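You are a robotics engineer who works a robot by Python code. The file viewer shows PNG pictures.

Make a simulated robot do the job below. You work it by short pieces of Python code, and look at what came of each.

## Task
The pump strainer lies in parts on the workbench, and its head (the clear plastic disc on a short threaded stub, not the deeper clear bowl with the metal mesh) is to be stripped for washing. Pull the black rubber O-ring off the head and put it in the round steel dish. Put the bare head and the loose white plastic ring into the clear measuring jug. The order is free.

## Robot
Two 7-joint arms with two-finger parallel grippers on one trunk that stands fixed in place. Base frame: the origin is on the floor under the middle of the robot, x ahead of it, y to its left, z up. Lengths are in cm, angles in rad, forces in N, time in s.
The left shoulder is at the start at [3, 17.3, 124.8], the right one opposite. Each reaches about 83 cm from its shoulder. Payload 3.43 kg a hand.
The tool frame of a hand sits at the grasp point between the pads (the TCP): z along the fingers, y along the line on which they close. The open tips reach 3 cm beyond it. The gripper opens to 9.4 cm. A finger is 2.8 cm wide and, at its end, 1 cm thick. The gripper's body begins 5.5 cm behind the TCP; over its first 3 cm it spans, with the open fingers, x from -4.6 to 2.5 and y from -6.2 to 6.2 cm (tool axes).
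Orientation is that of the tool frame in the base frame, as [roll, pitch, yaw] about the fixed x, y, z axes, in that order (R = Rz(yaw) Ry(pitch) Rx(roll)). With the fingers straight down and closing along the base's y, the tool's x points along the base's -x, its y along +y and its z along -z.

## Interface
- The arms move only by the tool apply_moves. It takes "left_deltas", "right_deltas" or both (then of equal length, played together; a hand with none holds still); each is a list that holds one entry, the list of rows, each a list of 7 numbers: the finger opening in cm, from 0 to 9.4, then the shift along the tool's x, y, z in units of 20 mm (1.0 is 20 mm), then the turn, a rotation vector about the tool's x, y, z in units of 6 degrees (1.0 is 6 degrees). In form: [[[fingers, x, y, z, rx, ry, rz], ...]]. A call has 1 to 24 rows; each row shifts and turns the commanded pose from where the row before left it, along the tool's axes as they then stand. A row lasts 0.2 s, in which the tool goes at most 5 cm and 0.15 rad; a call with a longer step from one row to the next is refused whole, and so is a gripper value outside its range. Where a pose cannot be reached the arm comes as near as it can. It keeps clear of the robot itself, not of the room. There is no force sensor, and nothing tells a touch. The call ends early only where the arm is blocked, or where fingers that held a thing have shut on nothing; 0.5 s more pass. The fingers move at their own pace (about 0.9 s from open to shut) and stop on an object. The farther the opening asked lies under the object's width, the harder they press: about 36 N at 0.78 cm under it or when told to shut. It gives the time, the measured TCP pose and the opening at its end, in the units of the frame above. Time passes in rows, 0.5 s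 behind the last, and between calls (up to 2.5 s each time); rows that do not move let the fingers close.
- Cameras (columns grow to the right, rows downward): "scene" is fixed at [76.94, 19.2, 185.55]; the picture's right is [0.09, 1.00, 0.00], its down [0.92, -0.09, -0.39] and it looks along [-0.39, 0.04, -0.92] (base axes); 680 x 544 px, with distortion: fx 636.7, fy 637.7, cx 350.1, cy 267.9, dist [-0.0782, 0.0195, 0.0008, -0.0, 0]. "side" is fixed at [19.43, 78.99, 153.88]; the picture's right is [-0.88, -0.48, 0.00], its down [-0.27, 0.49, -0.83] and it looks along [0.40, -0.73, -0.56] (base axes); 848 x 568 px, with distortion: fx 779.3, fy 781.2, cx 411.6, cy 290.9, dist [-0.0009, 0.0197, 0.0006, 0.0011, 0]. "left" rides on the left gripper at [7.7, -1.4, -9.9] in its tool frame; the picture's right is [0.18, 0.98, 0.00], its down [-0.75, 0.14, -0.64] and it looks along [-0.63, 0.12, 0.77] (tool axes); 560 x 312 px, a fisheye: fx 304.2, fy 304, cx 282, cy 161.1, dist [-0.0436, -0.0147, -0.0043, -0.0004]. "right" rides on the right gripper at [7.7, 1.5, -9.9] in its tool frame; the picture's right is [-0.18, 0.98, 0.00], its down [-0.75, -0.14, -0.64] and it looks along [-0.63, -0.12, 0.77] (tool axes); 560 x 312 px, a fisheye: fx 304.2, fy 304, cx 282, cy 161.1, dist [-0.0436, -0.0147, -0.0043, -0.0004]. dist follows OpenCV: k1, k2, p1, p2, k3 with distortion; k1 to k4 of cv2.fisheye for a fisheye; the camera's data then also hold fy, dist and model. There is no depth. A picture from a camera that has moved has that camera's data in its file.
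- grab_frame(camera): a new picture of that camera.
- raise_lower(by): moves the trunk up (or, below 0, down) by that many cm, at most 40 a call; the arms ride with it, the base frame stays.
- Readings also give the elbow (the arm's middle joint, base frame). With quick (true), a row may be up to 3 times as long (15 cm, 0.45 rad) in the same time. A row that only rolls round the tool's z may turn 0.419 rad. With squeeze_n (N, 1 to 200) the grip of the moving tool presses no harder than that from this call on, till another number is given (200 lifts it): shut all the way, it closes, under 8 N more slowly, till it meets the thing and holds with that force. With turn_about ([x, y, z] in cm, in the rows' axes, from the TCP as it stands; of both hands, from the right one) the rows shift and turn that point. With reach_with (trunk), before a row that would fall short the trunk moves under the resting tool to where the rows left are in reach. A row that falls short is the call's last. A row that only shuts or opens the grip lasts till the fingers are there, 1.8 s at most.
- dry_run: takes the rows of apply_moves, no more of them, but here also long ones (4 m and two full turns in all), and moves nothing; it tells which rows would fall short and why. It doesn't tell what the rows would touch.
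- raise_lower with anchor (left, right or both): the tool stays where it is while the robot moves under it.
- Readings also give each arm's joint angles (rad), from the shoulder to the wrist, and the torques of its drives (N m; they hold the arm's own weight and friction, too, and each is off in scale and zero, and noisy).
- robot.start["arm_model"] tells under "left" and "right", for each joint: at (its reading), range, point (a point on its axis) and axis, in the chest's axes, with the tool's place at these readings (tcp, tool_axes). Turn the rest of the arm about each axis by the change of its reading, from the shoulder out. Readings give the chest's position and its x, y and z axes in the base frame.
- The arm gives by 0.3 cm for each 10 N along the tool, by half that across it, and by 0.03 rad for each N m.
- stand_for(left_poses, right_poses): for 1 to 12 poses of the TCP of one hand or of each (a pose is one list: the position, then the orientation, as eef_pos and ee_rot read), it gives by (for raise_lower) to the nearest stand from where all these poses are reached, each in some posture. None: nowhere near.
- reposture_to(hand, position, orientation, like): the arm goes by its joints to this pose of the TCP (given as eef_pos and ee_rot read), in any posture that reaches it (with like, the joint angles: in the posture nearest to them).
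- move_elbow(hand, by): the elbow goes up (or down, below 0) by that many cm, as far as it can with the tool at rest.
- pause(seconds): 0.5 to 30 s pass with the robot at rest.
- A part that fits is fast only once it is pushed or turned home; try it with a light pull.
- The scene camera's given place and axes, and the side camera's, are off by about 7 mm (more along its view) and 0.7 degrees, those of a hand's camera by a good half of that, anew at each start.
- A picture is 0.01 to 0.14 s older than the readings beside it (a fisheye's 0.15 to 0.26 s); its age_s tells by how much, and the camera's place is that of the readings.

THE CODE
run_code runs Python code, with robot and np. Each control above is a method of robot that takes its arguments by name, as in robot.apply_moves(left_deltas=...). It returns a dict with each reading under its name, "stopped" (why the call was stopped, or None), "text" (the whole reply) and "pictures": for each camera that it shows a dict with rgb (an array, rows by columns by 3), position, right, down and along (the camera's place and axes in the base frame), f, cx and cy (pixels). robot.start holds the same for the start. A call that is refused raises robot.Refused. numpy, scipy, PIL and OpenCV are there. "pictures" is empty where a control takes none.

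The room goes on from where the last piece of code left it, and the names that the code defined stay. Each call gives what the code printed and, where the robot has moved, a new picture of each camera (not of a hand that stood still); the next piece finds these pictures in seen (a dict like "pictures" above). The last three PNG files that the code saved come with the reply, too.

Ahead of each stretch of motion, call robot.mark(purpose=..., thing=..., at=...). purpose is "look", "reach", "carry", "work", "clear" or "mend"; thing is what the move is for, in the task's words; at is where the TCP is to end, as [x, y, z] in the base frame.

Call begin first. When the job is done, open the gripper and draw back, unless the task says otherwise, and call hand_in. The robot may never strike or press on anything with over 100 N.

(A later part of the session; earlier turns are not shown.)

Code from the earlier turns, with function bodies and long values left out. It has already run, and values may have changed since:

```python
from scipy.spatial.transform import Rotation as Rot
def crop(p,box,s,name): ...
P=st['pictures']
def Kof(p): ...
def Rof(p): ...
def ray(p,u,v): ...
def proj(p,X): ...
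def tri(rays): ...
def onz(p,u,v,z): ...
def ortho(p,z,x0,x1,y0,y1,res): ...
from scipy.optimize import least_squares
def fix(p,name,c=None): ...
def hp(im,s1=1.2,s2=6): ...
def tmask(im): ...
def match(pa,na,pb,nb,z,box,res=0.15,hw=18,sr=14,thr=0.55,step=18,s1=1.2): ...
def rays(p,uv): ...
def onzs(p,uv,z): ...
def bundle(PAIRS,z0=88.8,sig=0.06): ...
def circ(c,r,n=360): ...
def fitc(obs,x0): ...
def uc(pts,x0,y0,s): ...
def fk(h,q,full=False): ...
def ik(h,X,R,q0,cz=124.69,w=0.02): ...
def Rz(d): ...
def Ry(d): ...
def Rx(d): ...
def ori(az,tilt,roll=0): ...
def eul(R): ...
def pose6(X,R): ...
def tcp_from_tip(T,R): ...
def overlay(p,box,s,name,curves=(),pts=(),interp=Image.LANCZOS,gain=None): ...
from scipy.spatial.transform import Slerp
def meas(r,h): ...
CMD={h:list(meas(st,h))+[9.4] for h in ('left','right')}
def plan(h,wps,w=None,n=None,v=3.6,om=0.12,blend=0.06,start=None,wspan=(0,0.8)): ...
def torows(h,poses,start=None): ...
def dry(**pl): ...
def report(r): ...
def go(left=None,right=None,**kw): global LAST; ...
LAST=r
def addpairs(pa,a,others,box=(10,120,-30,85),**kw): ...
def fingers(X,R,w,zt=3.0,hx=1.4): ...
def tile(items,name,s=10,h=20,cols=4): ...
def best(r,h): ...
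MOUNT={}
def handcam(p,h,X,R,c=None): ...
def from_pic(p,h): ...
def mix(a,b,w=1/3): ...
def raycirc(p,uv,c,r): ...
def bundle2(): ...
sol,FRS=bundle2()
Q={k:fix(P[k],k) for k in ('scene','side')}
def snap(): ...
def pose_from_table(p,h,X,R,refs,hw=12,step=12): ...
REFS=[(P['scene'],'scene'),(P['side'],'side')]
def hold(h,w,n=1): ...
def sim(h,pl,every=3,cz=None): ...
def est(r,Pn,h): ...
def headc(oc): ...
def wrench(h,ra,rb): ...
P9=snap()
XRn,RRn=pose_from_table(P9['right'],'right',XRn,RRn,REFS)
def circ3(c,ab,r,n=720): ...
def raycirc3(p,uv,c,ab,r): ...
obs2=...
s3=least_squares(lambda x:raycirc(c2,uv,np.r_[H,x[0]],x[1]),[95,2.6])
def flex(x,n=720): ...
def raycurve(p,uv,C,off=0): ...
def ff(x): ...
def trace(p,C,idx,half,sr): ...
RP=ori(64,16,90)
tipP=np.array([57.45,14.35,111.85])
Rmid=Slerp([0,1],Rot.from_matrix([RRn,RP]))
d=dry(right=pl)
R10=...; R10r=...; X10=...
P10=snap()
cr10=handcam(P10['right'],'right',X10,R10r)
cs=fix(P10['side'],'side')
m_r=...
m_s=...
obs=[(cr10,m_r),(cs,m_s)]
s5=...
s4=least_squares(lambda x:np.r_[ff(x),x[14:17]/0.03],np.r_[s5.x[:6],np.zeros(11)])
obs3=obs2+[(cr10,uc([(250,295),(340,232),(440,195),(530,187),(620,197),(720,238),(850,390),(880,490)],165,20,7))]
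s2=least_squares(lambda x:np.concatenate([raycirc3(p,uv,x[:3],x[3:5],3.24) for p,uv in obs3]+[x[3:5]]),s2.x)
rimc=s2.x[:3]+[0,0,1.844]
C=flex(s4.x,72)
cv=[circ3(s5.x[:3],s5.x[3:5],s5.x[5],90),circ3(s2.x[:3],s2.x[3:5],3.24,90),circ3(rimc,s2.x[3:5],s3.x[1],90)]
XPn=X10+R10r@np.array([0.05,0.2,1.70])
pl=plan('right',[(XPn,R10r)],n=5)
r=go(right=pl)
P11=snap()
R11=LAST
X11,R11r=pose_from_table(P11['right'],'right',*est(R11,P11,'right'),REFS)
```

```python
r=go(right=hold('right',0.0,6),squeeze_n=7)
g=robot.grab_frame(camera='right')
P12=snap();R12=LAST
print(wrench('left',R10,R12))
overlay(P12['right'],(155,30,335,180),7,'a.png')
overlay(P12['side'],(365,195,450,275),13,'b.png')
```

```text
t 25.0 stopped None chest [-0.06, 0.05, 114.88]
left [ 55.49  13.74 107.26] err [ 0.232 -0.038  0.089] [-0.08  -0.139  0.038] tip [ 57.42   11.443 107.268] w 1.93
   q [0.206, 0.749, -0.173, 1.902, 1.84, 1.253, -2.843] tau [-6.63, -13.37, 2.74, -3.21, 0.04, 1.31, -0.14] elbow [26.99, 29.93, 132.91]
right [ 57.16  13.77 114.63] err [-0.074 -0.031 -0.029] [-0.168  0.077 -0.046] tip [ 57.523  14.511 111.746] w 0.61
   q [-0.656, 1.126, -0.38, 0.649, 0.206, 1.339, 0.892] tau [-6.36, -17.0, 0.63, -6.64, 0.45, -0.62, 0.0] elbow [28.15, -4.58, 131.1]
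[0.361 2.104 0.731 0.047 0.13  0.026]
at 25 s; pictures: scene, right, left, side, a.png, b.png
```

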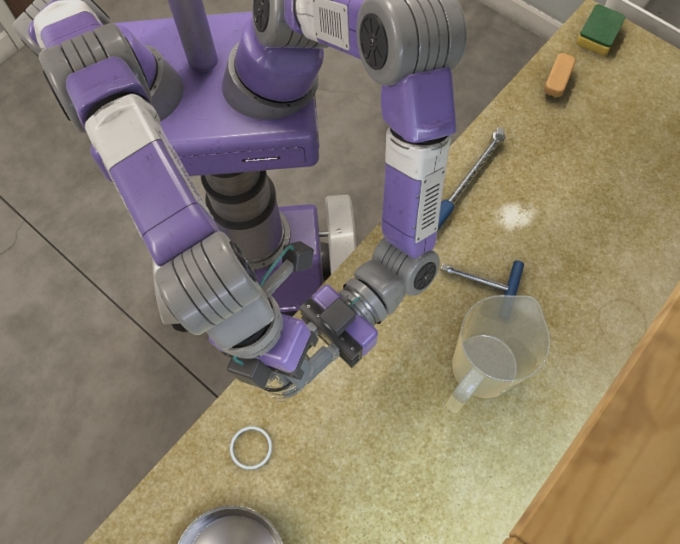

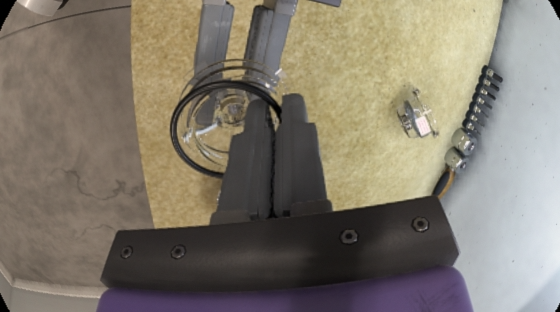

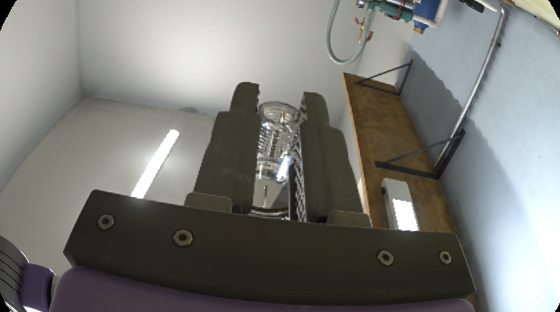

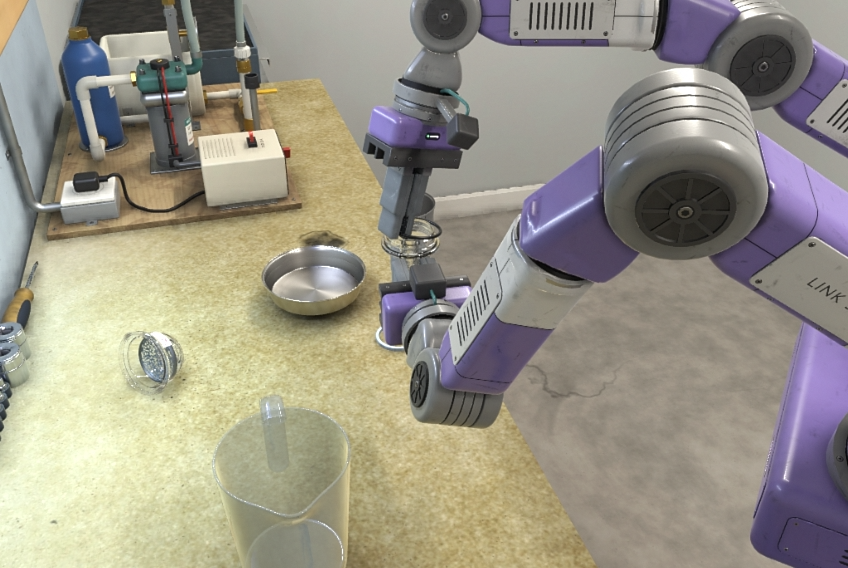

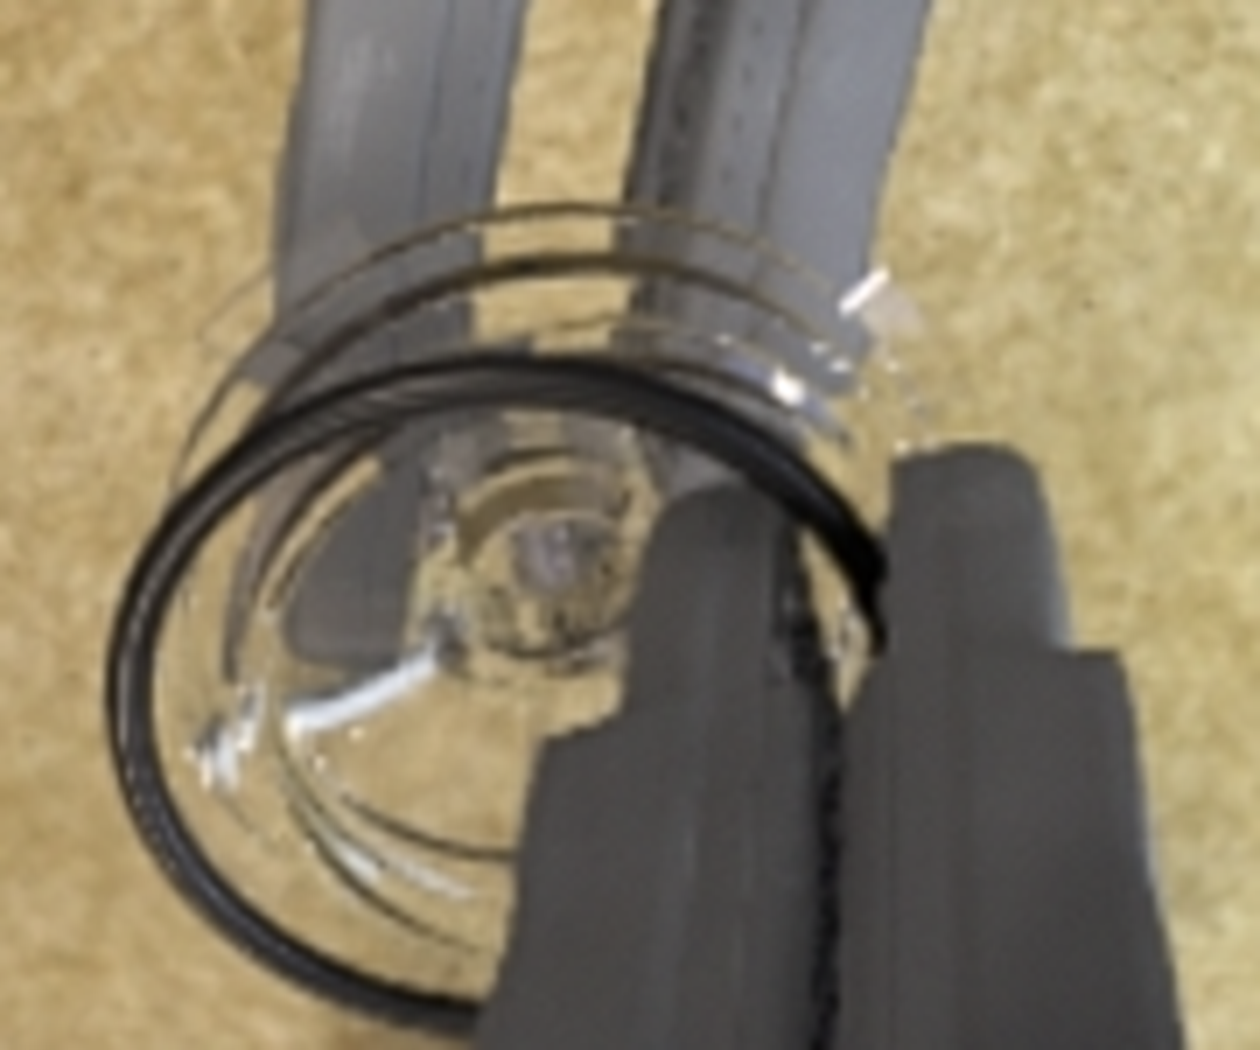

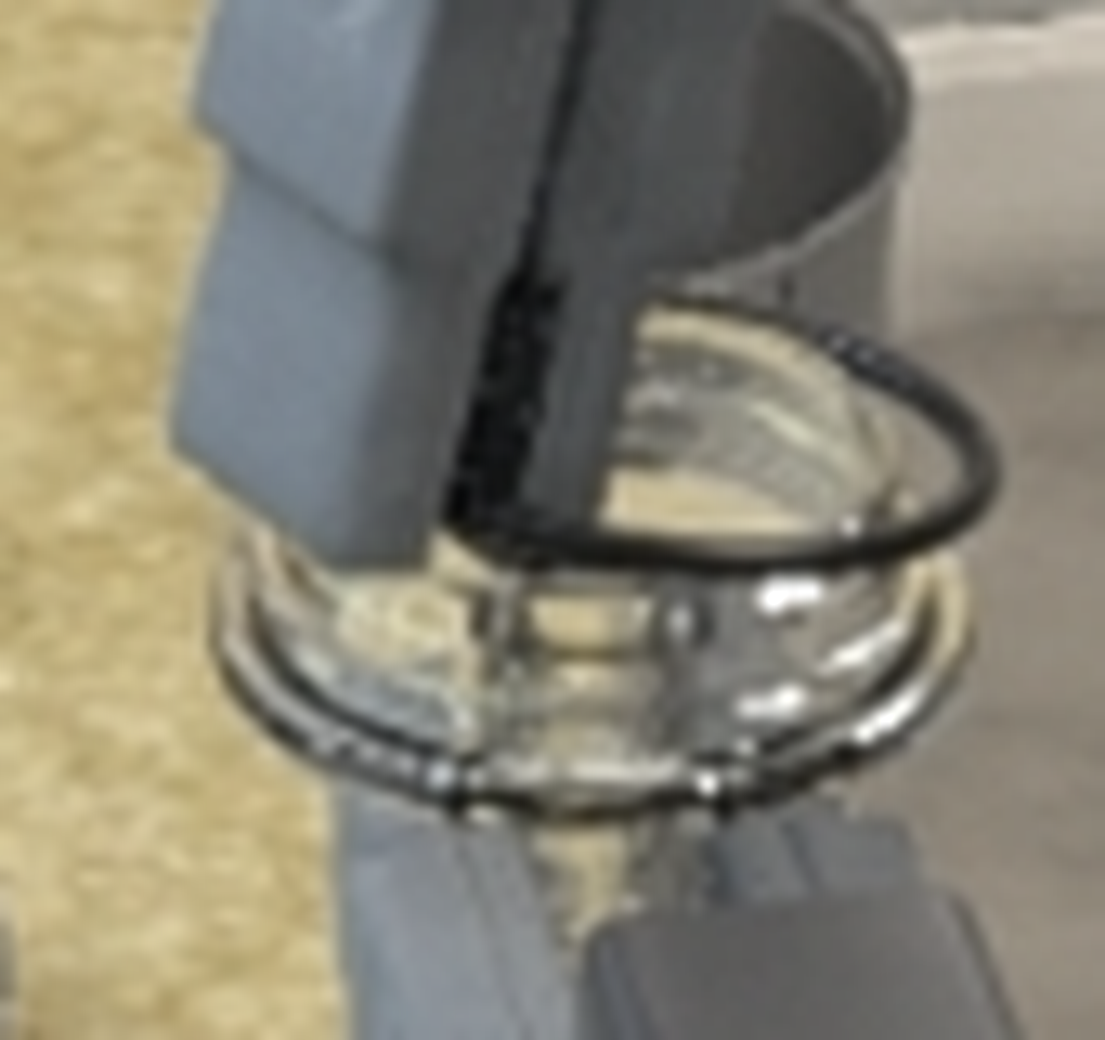

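```python
XU=CMD['right'][0]-1.8*CMD['right'][1][:,2]
robot.mark(purpose='carry',thing='black rubber O-ring, to the steel dish',at=[77.0,2.8,98.5])
pl=plan('right',[(XU,CMD['right'][1])],n=5)
r=go(right=pl)
P13=snap();R13=LAST
overlay(P13['right'],(155,30,335,180),7,'a.png')
overlay(P13['side'],(365,185,450,275),12,'b.png')
```

```text
t 26.4 stopped None chest [-0.07, 0.05, 114.88]
left [ 55.47  13.71 107.26] err [ 0.212 -0.068  0.089] [ 0.003 -0.16  -0.077] tip [ 57.395  11.409 107.265] w 1.93
   q [0.206, 0.749, -0.173, 1.902, 1.84, 1.253, -2.843] tau [-5.68, -13.99, 2.04, -3.73, 0.41, 1.23, -0.09] elbow [26.99, 29.93, 132.91]
right [ 56.98  13.27 116.48] err [-0.034 -0.082  0.092] [-0.014  0.129  0.069] tip [ 57.339  14.019 113.597] w 0.61
   q [-0.654, 1.117, -0.38, 0.6, 0.202, 1.393, 0.897] tau [-5.63, -16.91, 0.24, -6.44, 0.23, -0.24, 0.02] elbow [28.0, -4.78, 131.17]
at 26 s; pictures: scene, right, left, side, a.png, b.png
```

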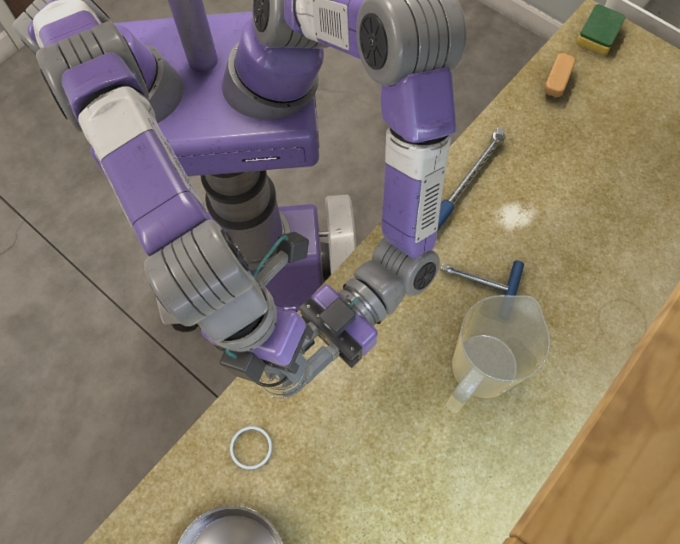

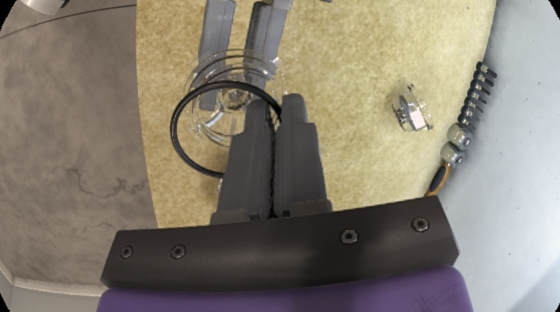

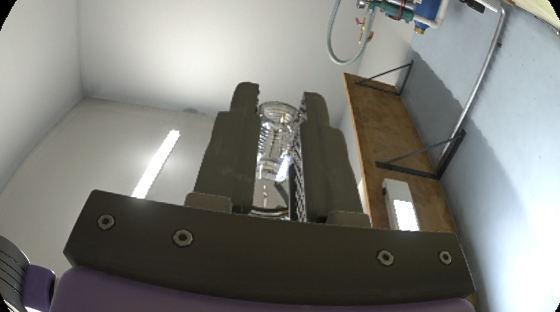

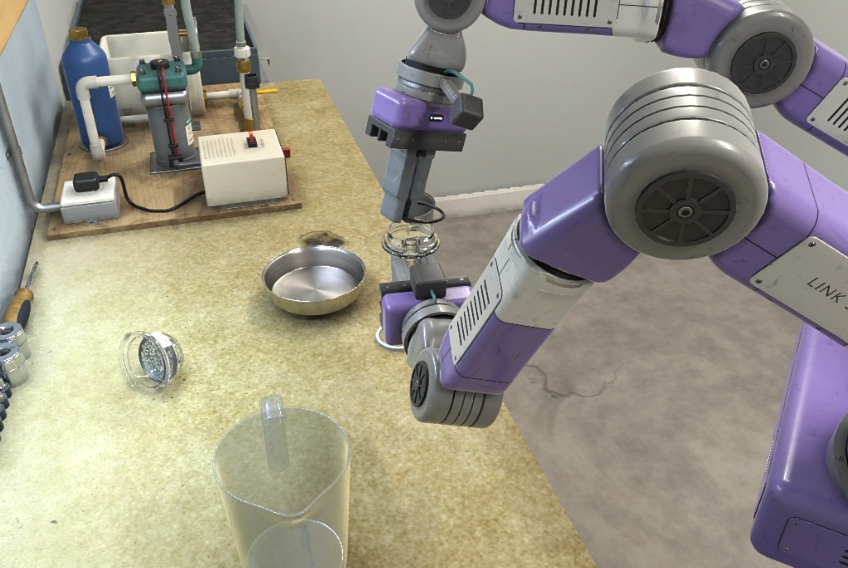

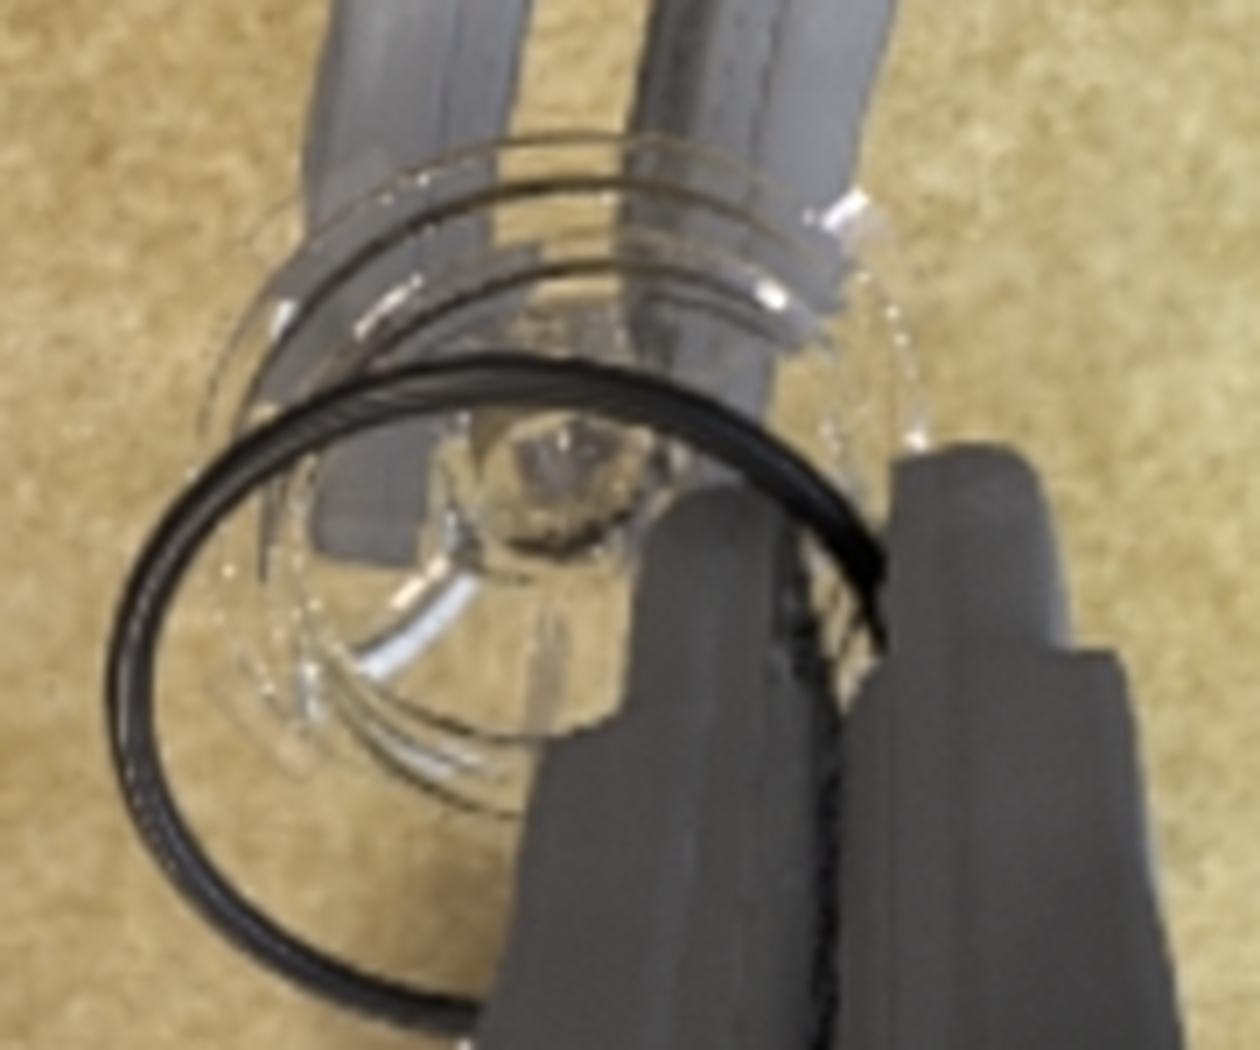

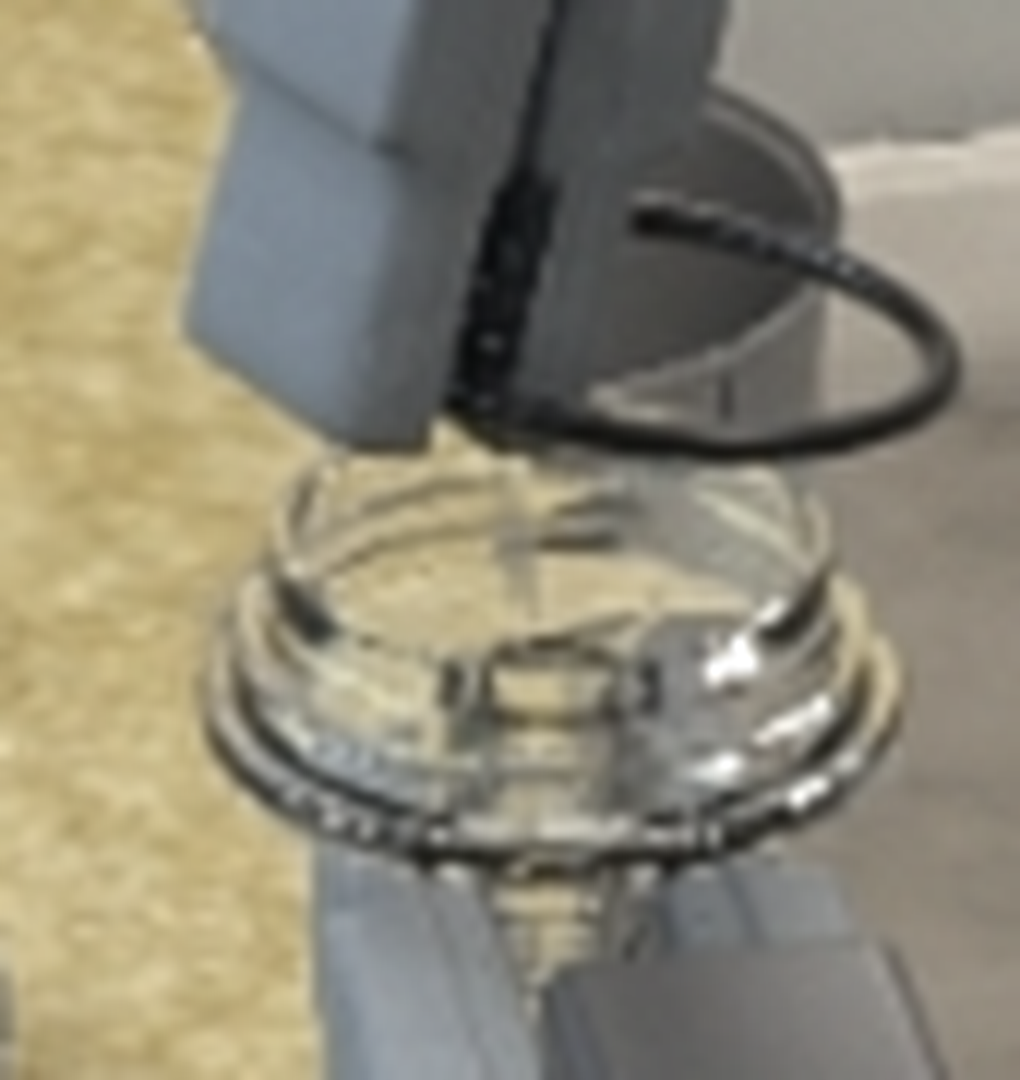

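```python
X13,R13r=est(R13,P13,'right');XL13,RL13=est(R13,P13,'left')
cr=handcam(P13['right'],'right',X13,R13r);cs=fix(P13['side'],'side')
obs=[(cr,uc([(130,690),(160,555),(230,460),(340,400),(490,375),(620,392),(740,450),(830,535),(165,840),(250,945),(370,1005),(450,1018)],155,30,7)),(cs,uc([(650,215),(750,232),(850,275),(920,325),(945,370),(900,420),(780,442),(650,435),(560,420)],365,185,12))]
s6=least_squares(lambda x:np.concatenate([raycirc3(p,uv,x[:3]-(x[6:9] if i else 0),x[3:5],x[5])/0.03 for i,(p,uv) in enumerate(obs)]+[x[6:9]/0.08]),np.r_[56,11.7,113.5,0.1,-0.1,2.9,0,0,0]);print(s6.x,np.std(s6.fun*.03))
RINGT=(circ3(s6.x[:3],s6.x[3:5],s6.x[5],24)-X13)@R13r;print(RINGT[::3])
c9=handcam(P9['right'],'right',XRn,RRn)
overlay(c9,(100,55,210,155),9,'a.png')
dc,e=tri([ray(Q['side'],*uc([(455,415)],250,230,7)[0]),ray(handcam(P['right'],'right',*FRS[('right',0)]),*uc([(413,315)],280,120,9)[0])]);print(dc,e,proj(c9,dc))
c0=handcam(P['right'],'right',*FRS[('right',0)])
DF=fitc([(Q['side'],uc([(160,410),(230,320),(350,265),(500,253),(620,268),(730,340)],250,230,7)),(c0,uc([(158,320),(200,430),(320,495),(420,505),(560,458),(650,350),(660,270)],280,120,9))],[78,2,91,6]);print('floor',DF)
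DR=fitc([(Q['side'],uc([(88,330),(200,180),(480,107),(700,160),(808,290),(740,405),(400,500),(220,470)],250,230,7)),(c0,uc([(118,400),(195,235),(400,140),(590,168),(727,360),(655,505),(400,612),(210,565)],280,120,9))],[78,2,94,7]);print('rim',DR)
overlay(c9,(100,55,210,155),9,'a.png',[circ(DF[0][:3],DF[0][3],90),circ(DR[0][:3],DR[0][3],90)],[dc])
def boxpts(x,y,z,st_=1.0):
    g=np.meshgrid(*[np.linspace(a,b,max(2,int((b-a)/st_)+1)) for a,b in (x,y,z)]);return np.stack([k.ravel() for k in g],1)
def handpts(h,w):
    yb=max(5.2,w/2+1.6);cam=MOUNT[h][0]
    return np.vstack([boxpts((-1.5,1.5),(w/2,w/2+1.5),(-5.5,1)),boxpts((-1.5,1.5),(-w/2-1.5,-w/2),(-5.5,1)),boxpts((-1.4,1.4),(w/2,w/2+1),(1,3)),boxpts((-1.4,1.4),(-w/2-1,-w/2),(1,3)),boxpts((-2.6,2.6),(-yb,yb),(-12,-5.5)),boxpts((-5,-2.5),(-2,2),(-11,-6.5)),boxpts((-4.2,4.2),(-4.2,4.2),(-25,-12),1.5),cam+boxpts((-1.5,3.2),(-2,2),(-3.2,1.5)),boxpts((3,9),(-2,2),(-15,-11))])
from scipy.spatial import cKDTree
HEADT=(np.vstack([circ3(s2.x[:3]+[0,0,dz],s2.x[3:5],rr,24) for dz,rr in ((0,3.6),(0.55,3.6),(1.85,2.7),(1.85,1),(-3.33,1))])-XL13)@RL13
LP=np.vstack([handpts('left',1.93),HEADT])@RL13.T+XL13
CMD['right']=[X13,R13r,0.0]
RD=ori(15,48,90);f15=Rz(15)@[1,0,0]
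low=(RINGT@RD.T);low=low[low[:,2].argmin()]
XD=np.r_[dc[:2],dc[2]+0.17+0.25]-3.3*f15-low;print('XD',XD,'tip',XD+3*RD[:,2])
pl=plan('right',[(X13+[9,-6.5,-1.5],Slerp([0,1],Rot.from_matrix([R13r,RD]))(0.6).as_matrix()),(XD+[-0.5,0,6],RD),(XD+[0,0,1.5],RD)],v=2.6,om=0.1,blend=0.08)
HP=np.vstack([handpts('right',0.6),RINGT]);T=cKDTree(LP)
print([round(T.query(HP@r_.T+x)[0].min(),1) for x,r_,w in pl]);sim('right',pl);d=dry(right=pl)
```

```text
[ 56.088  11.558 113.504   0.185  -0.088   2.896  -0.     -0.015   0.031] 0.0250506621208699
[[-2.569 -1.476  2.438]
 [-0.903 -0.018  2.548]
 [ 1.308 -0.162  2.535]
 [ 2.77  -1.823  2.407]
 [ 2.626 -4.028  2.238]
 [ 0.961 -5.486  2.128]
 [-1.251 -5.342  2.141]
 [-2.713 -3.682  2.269]]
[77.66   3.015 91.289] [0.05, 0.05] [[157.547  98.601]]
floor (array([77.65 ,  2.995, 91.488,  6.178]), np.float64(0.12987468604846786))
rim (array([77.618,  2.946, 94.222,  7.359]), np.float64(0.27233652686321097))
XD [76.65   2.517 97.313] tip [78.803  3.094 95.305]
[np.float64(1.5), np.float64(1.1), np.float64(0.7), np.float64(0.6), np.float64(1.6), np.float64(2.8), np.float64(4.5), np.float64(6.4), np.float64(5.3), np.float64(3.6), np.float64(3.6), np.float64(3.6), np.float64(3.2), np.float64(3.5), np.float64(4.2), np.float64(4.6)]
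0 0.0 [-0.65  1.1  -0.38  0.63  0.2   1.36  0.9 ] tcp [ 57.3  13.1 116.5] elb [ 27.8  -5.  131.7] wr [ 54.6   7.8 136.1] cam [ 49.8  15.3 126.3]
3 0.0 [-0.64  1.01 -0.43  0.84  0.23  1.06  1.01] tcp [ 61.4  10.2 115.8] elb [ 27.2  -7.  133.9] wr [ 55.    4.  134.3] cam [ 53.3  13.2 125. ]
6 0.0 [-0.63  1.   -0.5   0.97  0.27  0.76  1.14] tcp [ 66.    7.1 114.4] elb [ 27.3  -7.9 134.2] wr [ 55.7   1.1 131.1] cam [ 57.6  11.2 122.8]
9 0.0 [-0.55  1.12 -0.51  0.93  0.33  0.55  1.22] tcp [ 70.9   4.8 109.4] elb [ 29.8  -7.8 130.5] wr [ 58.3  -0.5 124.8] cam [ 62.5   9.7 117.5]
12 0.0 [-0.47  1.3  -0.56  0.79  0.38  0.39  1.36] tcp [ 75.4   2.9 103.4] elb [ 32.3  -7.3 124.5] wr [ 60.7  -1.2 117.2] cam [ 67.2   8.7 111.1]
15 0.0 [-0.4   1.43 -0.56  0.64  0.39  0.37  1.38] tcp [76.6  2.5 98.8] elb [ 33.5  -7.7 119.9] wr [ 61.9  -1.5 112.5] cam [ 68.5   8.3 106.5]
every row is in reach
at 26 s; pictures: scene, side, a.png
```

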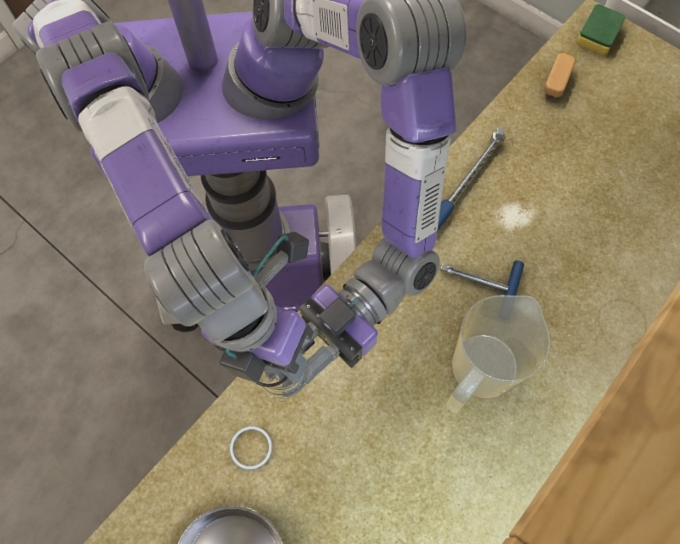

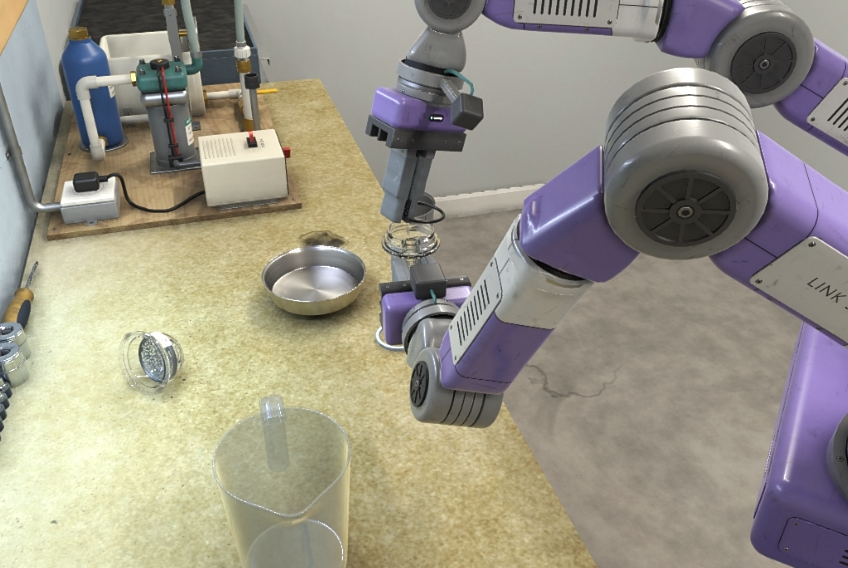

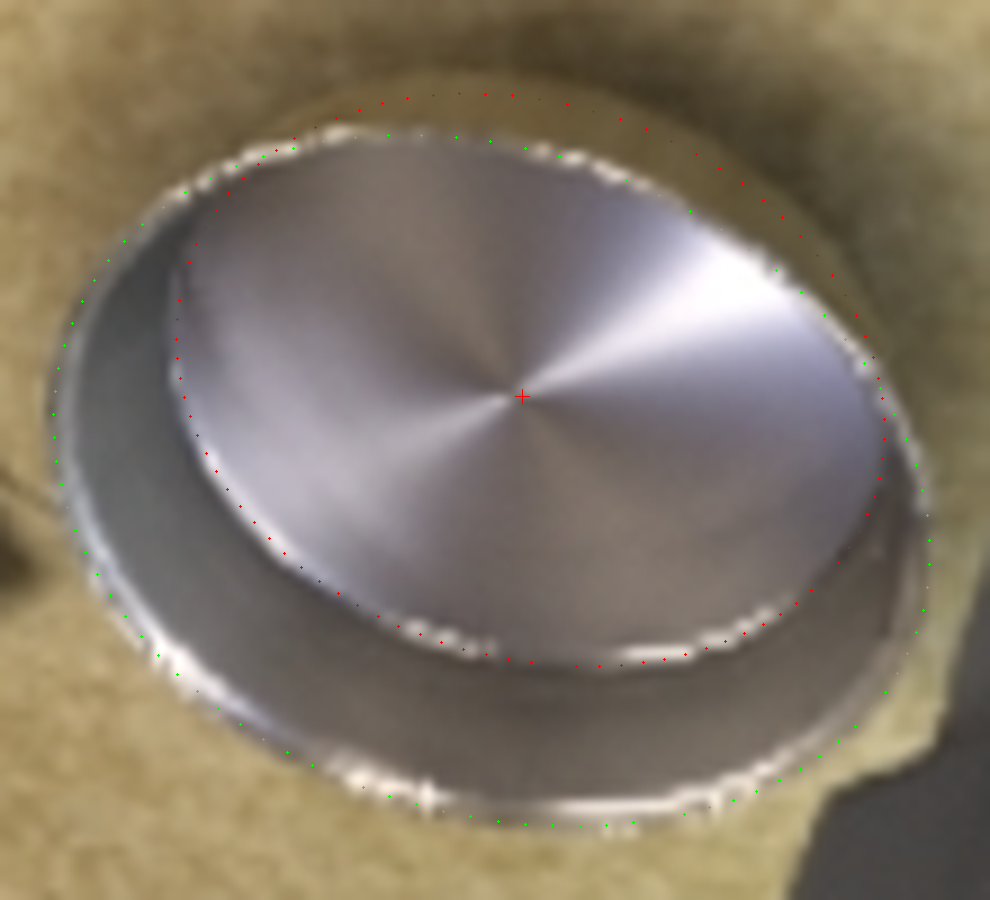

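```python
SL=Slerp([0,1],Rot.from_matrix([R13r,RD]))
pl=plan('right',[(X13+[4.5,-4,0.3],SL(0.22).as_matrix()),(X13+[10,-7.5,-2],SL(0.62).as_matrix()),(XD+[-0.8,-0.2,6],RD),(XD,RD)],v=2.6,om=0.1,blend=0.07)
cl_=[round(float(T.query(HP@r_.T+x)[0].min()),1) for x,r_,w in pl];print(cl_,len(pl))
W=handpts('right',3.0)@RD.T+XD;print('hand to dish rim',cKDTree(circ(DR[0][:3],DR[0][3])).query(W)[0].min(),W[:,2].min())
d=dry(right=pl)
if 'every row' in d['text'] and min(cl_)>=1.0:
    robot.mark(purpose='carry',thing='black rubber O-ring, to the steel dish',at=[float(a) for a in XD])
    r=go(right=pl)
    P14=snap();R14=LAST
    X14,R14r=est(R14,P14,'right');print('ring low',(RINGT@R14r.T+X14)[:,2].min()-0.17)
    overlay(fix(P14['side'],'side'),(250,220,390,330),8,'b.png',[RINGT@R14r.T+X14])
```

```text
[1.6, 1.5, 1.5, 1.8, 2.8, 3.7, 5.0, 6.6, 5.9, 4.1, 3.7, 3.6, 3.5, 3.2, 4.0, 5.0, 5.3] 17
hand to dish rim 3.168701165539945 93.44733476828516
every row is in reach
t 30.3 stopped None chest [-0.05, 0.05, 114.88]
left [ 55.49  13.71 107.25] err [ 0.232 -0.068  0.079] [ 0.005 -0.16  -0.019] tip [ 57.418  11.411 107.255] w 1.93
   q [0.206, 0.749, -0.173, 1.902, 1.84, 1.253, -2.843] tau [-5.75, -13.56, 2.12, -3.85, 0.39, 1.25, -0.07] elbow [26.99, 29.93, 132.91]
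right [76.91  2.51 97.29] err [ 0.26  -0.007 -0.023] [-0.028 -0.116  0.424] tip [79.063  3.102 95.287] w 0.6
   q [-0.375, 1.477, -0.546, 0.592, 0.368, 0.374, 1.386] tau [-7.13, -19.51, -0.34, -6.39, 0.09, -1.06, -0.03] elbow [33.68, -7.78, 118.52]
ring low 91.5245019430049
at 30 s; pictures: scene, right, side, b.png
```

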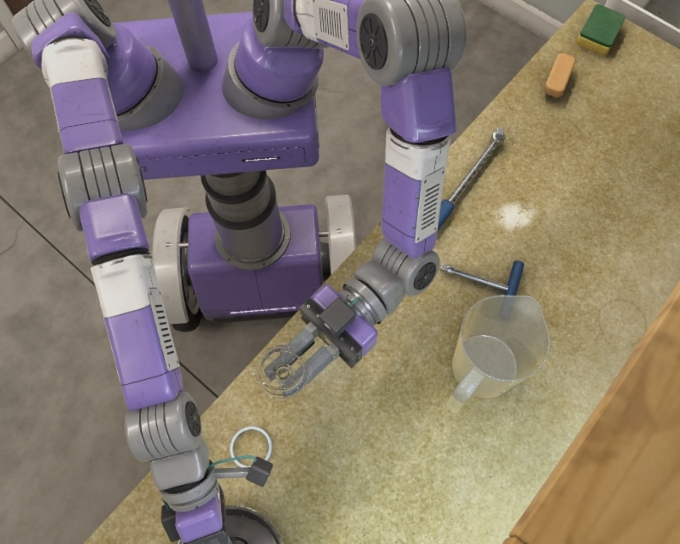

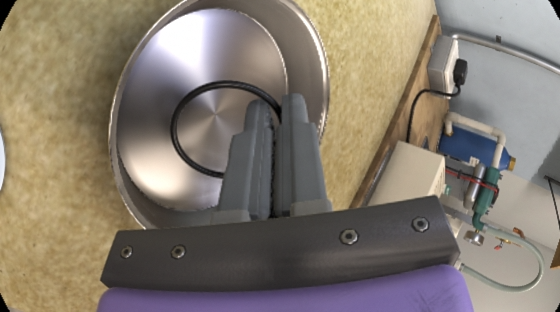

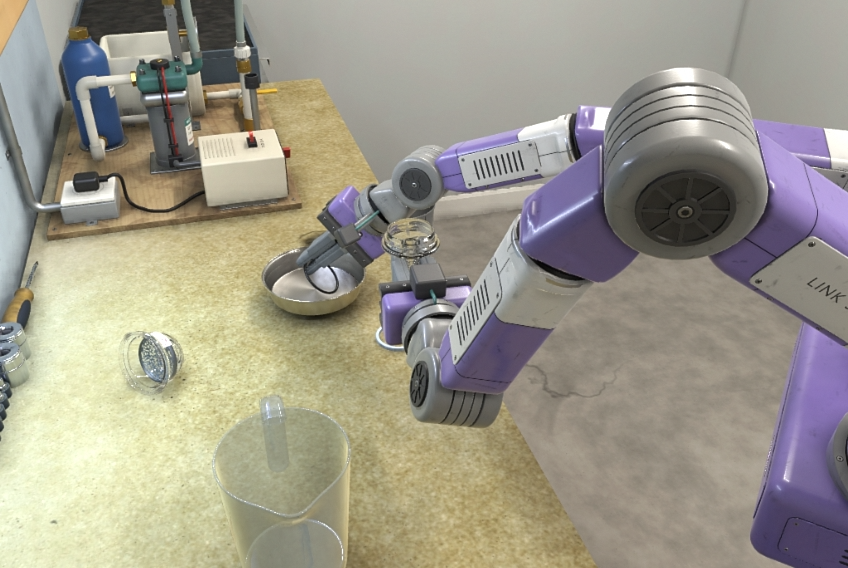

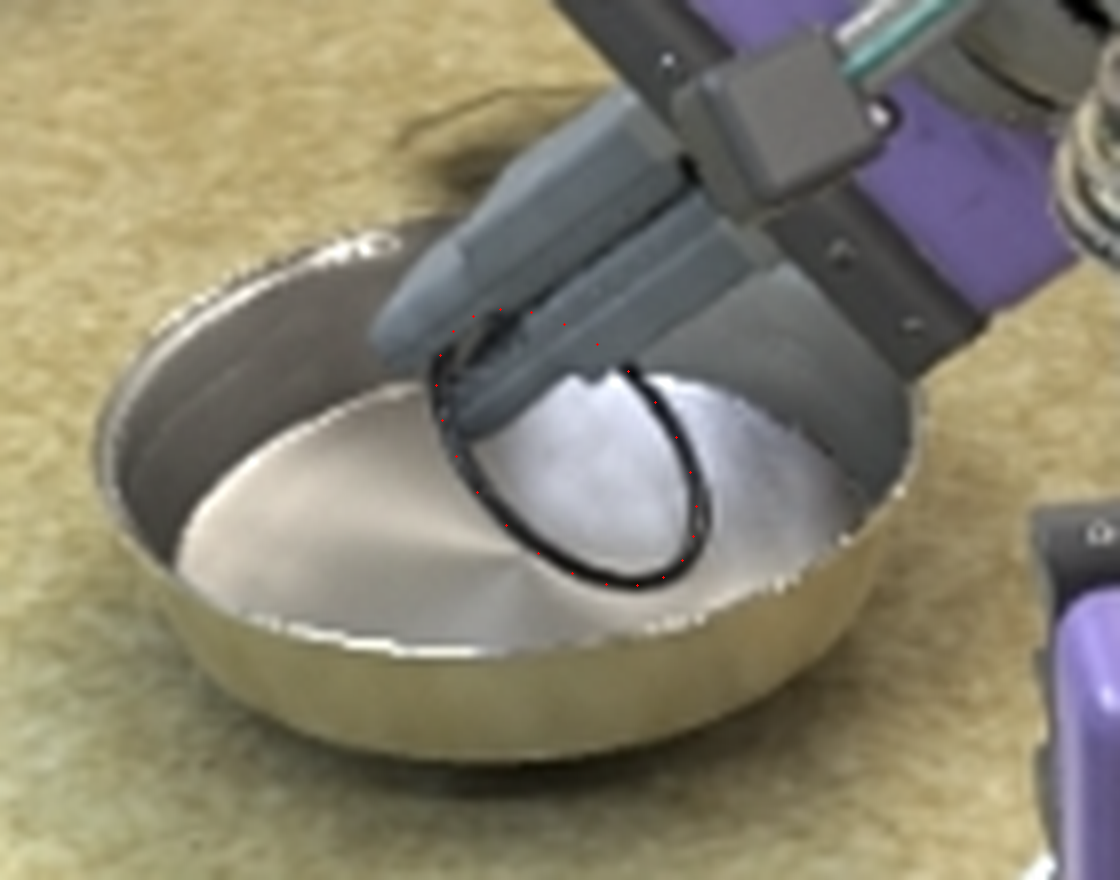

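```python
XRP=np.array([52.,-16.,113.])
robot.mark(purpose='clear',thing='black rubber O-ring, in the steel dish',at=[float(a) for a in XRP])
r=go(right=hold('right',3.2,1),squeeze_n=200)
P15=snap()
overlay(P15['side'],(250,220,390,330),8,'b.png')
```

```text
t 30.8 stopped None chest [-0.06, 0.05, 114.88]
left [ 55.48  13.71 107.25] err [ 0.222 -0.068  0.079] [ 0.002 -0.16  -0.077] tip [ 57.405  11.409 107.255] w 1.93
   q [0.206, 0.749, -0.173, 1.902, 1.84, 1.253, -2.843] tau [-5.56, -13.81, 2.22, -3.97, 0.44, 1.22, -0.06] elbow [26.99, 29.93, 132.91]
right [76.91  2.51 97.3 ] err [ 0.26  -0.007 -0.013] [-0.028 -0.116  0.424] tip [79.063  3.102 95.297] w 3.2
   q [-0.375, 1.477, -0.546, 0.592, 0.368, 0.374, 1.386] tau [-7.12, -18.92, -0.77, -6.66, 0.09, -0.97, 0.0] elbow [33.61, -7.85, 117.98]
at 31 s; pictures: scene, right, side, b.png
```

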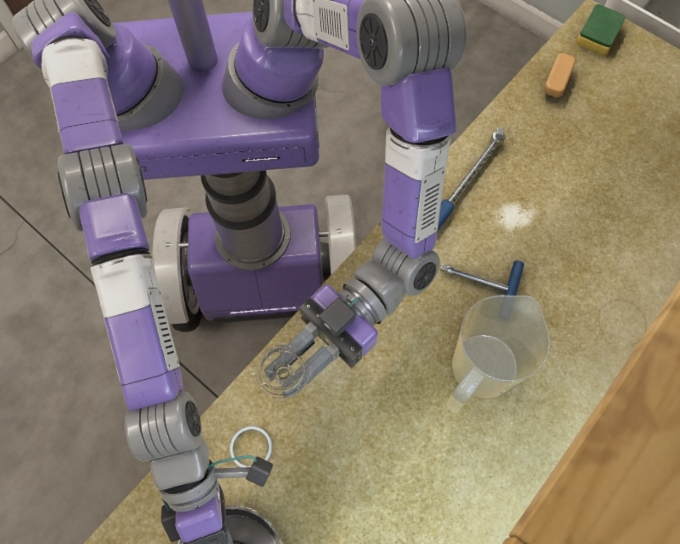

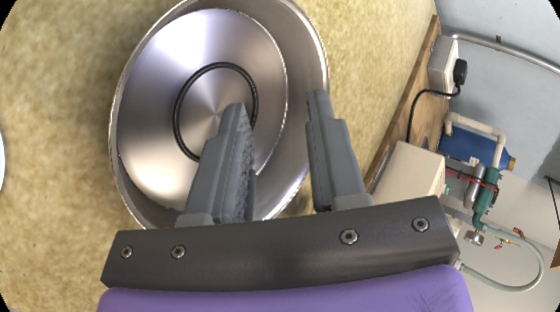

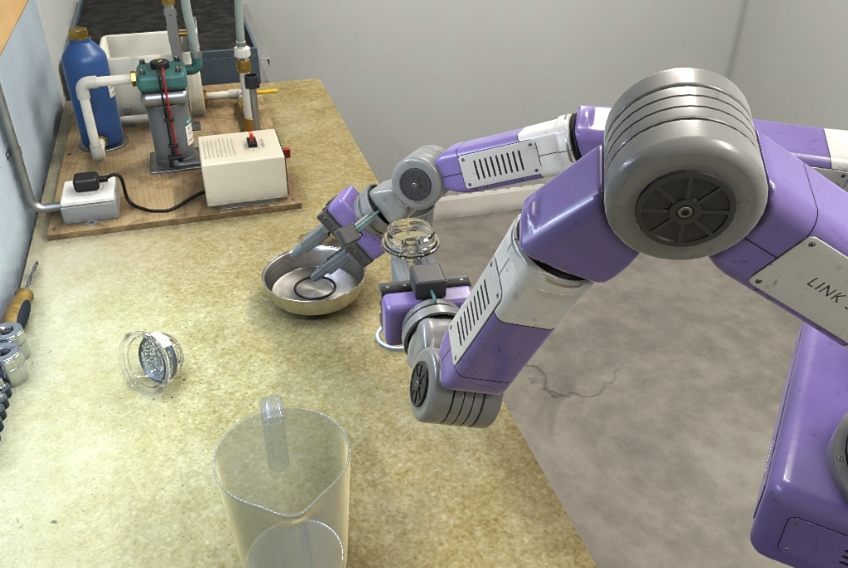

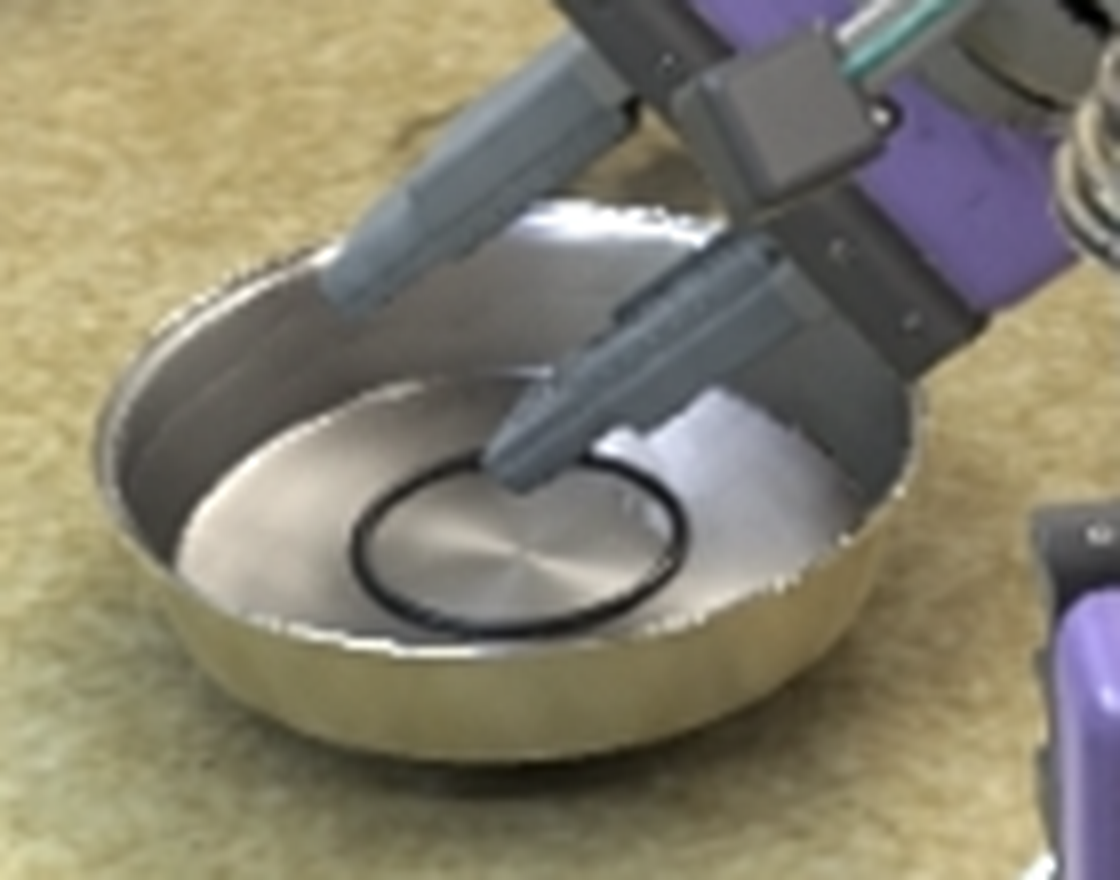

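```python
CMD['right'][0],CMD['right'][1]=X14,R14r
XRP=np.array([58.,-20.,110.]);RRP=ori(-3,36,80)
pl=plan('right',[(X14+[-2.5,-2.5,6],Slerp([0,1],Rot.from_matrix([R14r,RRP]))(0.15).as_matrix()),(XRP,RRP)],w=9.4,wspan=(0.25,1),blend=0.07)
HP=handpts('right',9.4);cl_=[round(float(T.query(HP@r_.T+x)[0].min()),1) for x,r_,w in pl];print(cl_)
d=dry(right=pl)
if 'every row' in d['text'] and min(cl_)>2.5:
    robot.mark(purpose='clear',thing='black rubber O-ring, in the steel dish',at=[float(a) for a in XRP])
    r=go(right=pl)
cl0=handcam(P['left'],'left',*FRS[('left',0)])
JUG=fitc([(Q['scene'],uc([(250,450),(290,590),(400,692),(530,725),(700,665),(775,490),(350,255)],420,260,6)),
 (Q['side'],uc([(118,420),(160,300),(540,140),(700,195),(797,350),(765,460),(170,545)],190,380,5)),
 (cl0,uc([(858,380),(880,320),(960,285),(960,462),(900,445),(1040,430)],0,0,3))],[53,42,105,5.5]);print('jug rim',JUG)
JB=fitc([(Q['scene'],uc([(270,490),(385,455),(520,510),(578,640)],420,260,6)),(Q['side'],uc([(280,900),(340,790),(600,697),(720,760),(765,870)],190,380,5))],[53,42,90,5]);print('jug floor',JB)
sp,_=tri([ray(Q['scene'],*uc([(690,235)],420,260,6)[0]),ray(Q['side'],*uc([(510,682)],190,380,5)[0])]);hd,_=tri([ray(Q['scene'],*uc([(240,830)],420,260,6)[0]),ray(Q['side'],*uc([(405,85)],190,380,5)[0])]);print('spout',sp,'handle',hd)
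JC=JUG[0][:3];JR=JUG[0][3]
JP=np.vstack([circ([JC[0],JC[1],z],4.75+(JR-0.1-4.75)*(z-90)/(JC[2]-90),120) for z in np.linspace(90,JC[2],40)]+[sp+boxpts((-.7,.7),(-.7,.7),(-2,0))]+[p+boxpts((-1,1),(-1,1),(-9,0.3)) for p in np.linspace(JC+(hd-JC)*0.8,hd,3)])
TJ=cKDTree(JP)
CMD['left']=[XL13,RL13,0.0]
RJ=ori(10,0);XJ=np.r_[JC[:2],JC[2]+0.7-5.5]+RJ@[1.7,0,0]
SL=Slerp([0,1],Rot.from_matrix([RL13,RJ]))
plL=plan('left',[((XL13+XJ)/2*[1,1,0]+[1.5,-2,112],SL(0.6).as_matrix()),(XJ+[0,0,14],RJ),(XJ+[0,0,9],RJ)],om=0.125,blend=0.04)
HL=np.vstack([handpts('left',1.93),HEADT])
print(len(plL),[round(float(TJ.query(HL@r_.T+x)[0].min()),1) for x,r_,w in plL]);sim('left',plL);d=dry(left=plL)
print('final',TJ.query(HEADT@RJ.T+XJ)[0].min(),TJ.query(handpts('left',4)@RJ.T+XJ)[0].min(),(HEADT@RJ.T+XJ)[:,2].min())
```

```text
[5.0, 4.0, 3.7, 4.5, 5.6, 7.2, 9.1, 11.4, 13.9, 16.5, 18.4, 19.0]
every row is in reach
t 33.7 stopped None chest [-0.06, 0.06, 114.88]
left [ 55.48  13.71 107.25] err [ 0.222 -0.068  0.079] [ 0.    -0.218 -0.134] tip [ 57.403  11.407 107.257] w 1.93
   q [0.206, 0.749, -0.173, 1.902, 1.84, 1.251, -2.843] tau [-5.58, -14.38, 2.09, -3.48, 0.4, 1.28, -0.05] elbow [26.99, 29.93, 132.91]
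right [ 57.75 -19.98 110.08] err [-0.25  0.02  0.08] [ 0.032 -0.2   -0.101] tip [ 59.519 -20.074 107.659] w 9.31
   q [-0.66, 0.588, -0.819, 1.794, 0.218, 0.272, 1.22] tau [-5.01, -9.93, -0.69, -6.08, 0.03, -0.67, 0.01] elbow [20.2, -16.9, 142.34]
jug rim (array([ 53.004,  41.578, 104.357,   5.822]), np.float64(0.18903170881626163))
jug floor (array([53.01 , 41.697, 90.59 ,  4.66 ]), np.float64(0.08318442529698))
spout [ 48.116  46.679 104.447] handle [ 60.02   34.624 102.554]
19 [6.2, 6.6, 7.4, 8.2, 8.8, 9.2, 9.2, 9.1, 9.4, 9.6, 8.3, 6.5, 5.2, 4.4, 4.2, 4.6, 4.0, 2.8, 2.4]
0 0.0 [ 0.2   0.73 -0.18  1.91  1.84  1.23 -2.83] tcp [ 55.4  14.  107.4] elb [ 26.5  29.9 133.4] wr [ 42.1  29.5 107.8] cam [47.7 20.7 99.9]
3 0.0 [ 0.12  0.54 -0.25  1.98  1.8   0.92 -2.55] tcp [ 55.3  17.5 108.8] elb [ 22.3  29.3 138. ] wr [ 40.7  30.7 114.3] cam [ 45.1  23.4 104.3]
6 0.0 [-0.02  0.41 -0.36  1.93  1.45  0.6  -1.98] tcp [ 55.1  21.3 110.3] elb [ 18.8  27.9 141.2] wr [ 41.2  31.3 121.5] cam [ 43.3  25.7 109.7]
9 0.0 [-0.35  0.43 -0.74  1.76  0.84  0.64 -1.14] tcp [ 54.8  25.3 111.8] elb [ 18.8  24.  142.4] wr [ 43.7  31.8 127.7] cam [ 42.9  27.7 115.2]
12 0.0 [-0.41  0.58 -1.01  1.5   0.55  0.96 -0.73] tcp [ 53.3  32.4 112.7] elb [ 21.8  21.6 141. ] wr [ 46.7  35.5 131.8] cam [ 42.8  32.4 119.6]
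15 0.0 [-0.24  0.77 -1.1   1.14  0.44  1.34 -0.53] tcp [ 51.6  39.9 113.1] elb [ 26.6  22.6 136.5] wr [ 50.7  40.2 133.5] cam [ 43.8  37.4 122.7]
18 0.0 [-0.18  0.83 -1.08  1.16  0.45  1.28 -0.54] tcp [ 51.3  41.3 108.6] elb [ 28.2  23.  134.5] wr [ 51.3  41.2 129.1] cam [ 44.   38.5 118.5]
every row is in reach
final 1.3913549156051699 0.5897423527869787 94.4546327360761
at 34 s; pictures: scene, right, side
```

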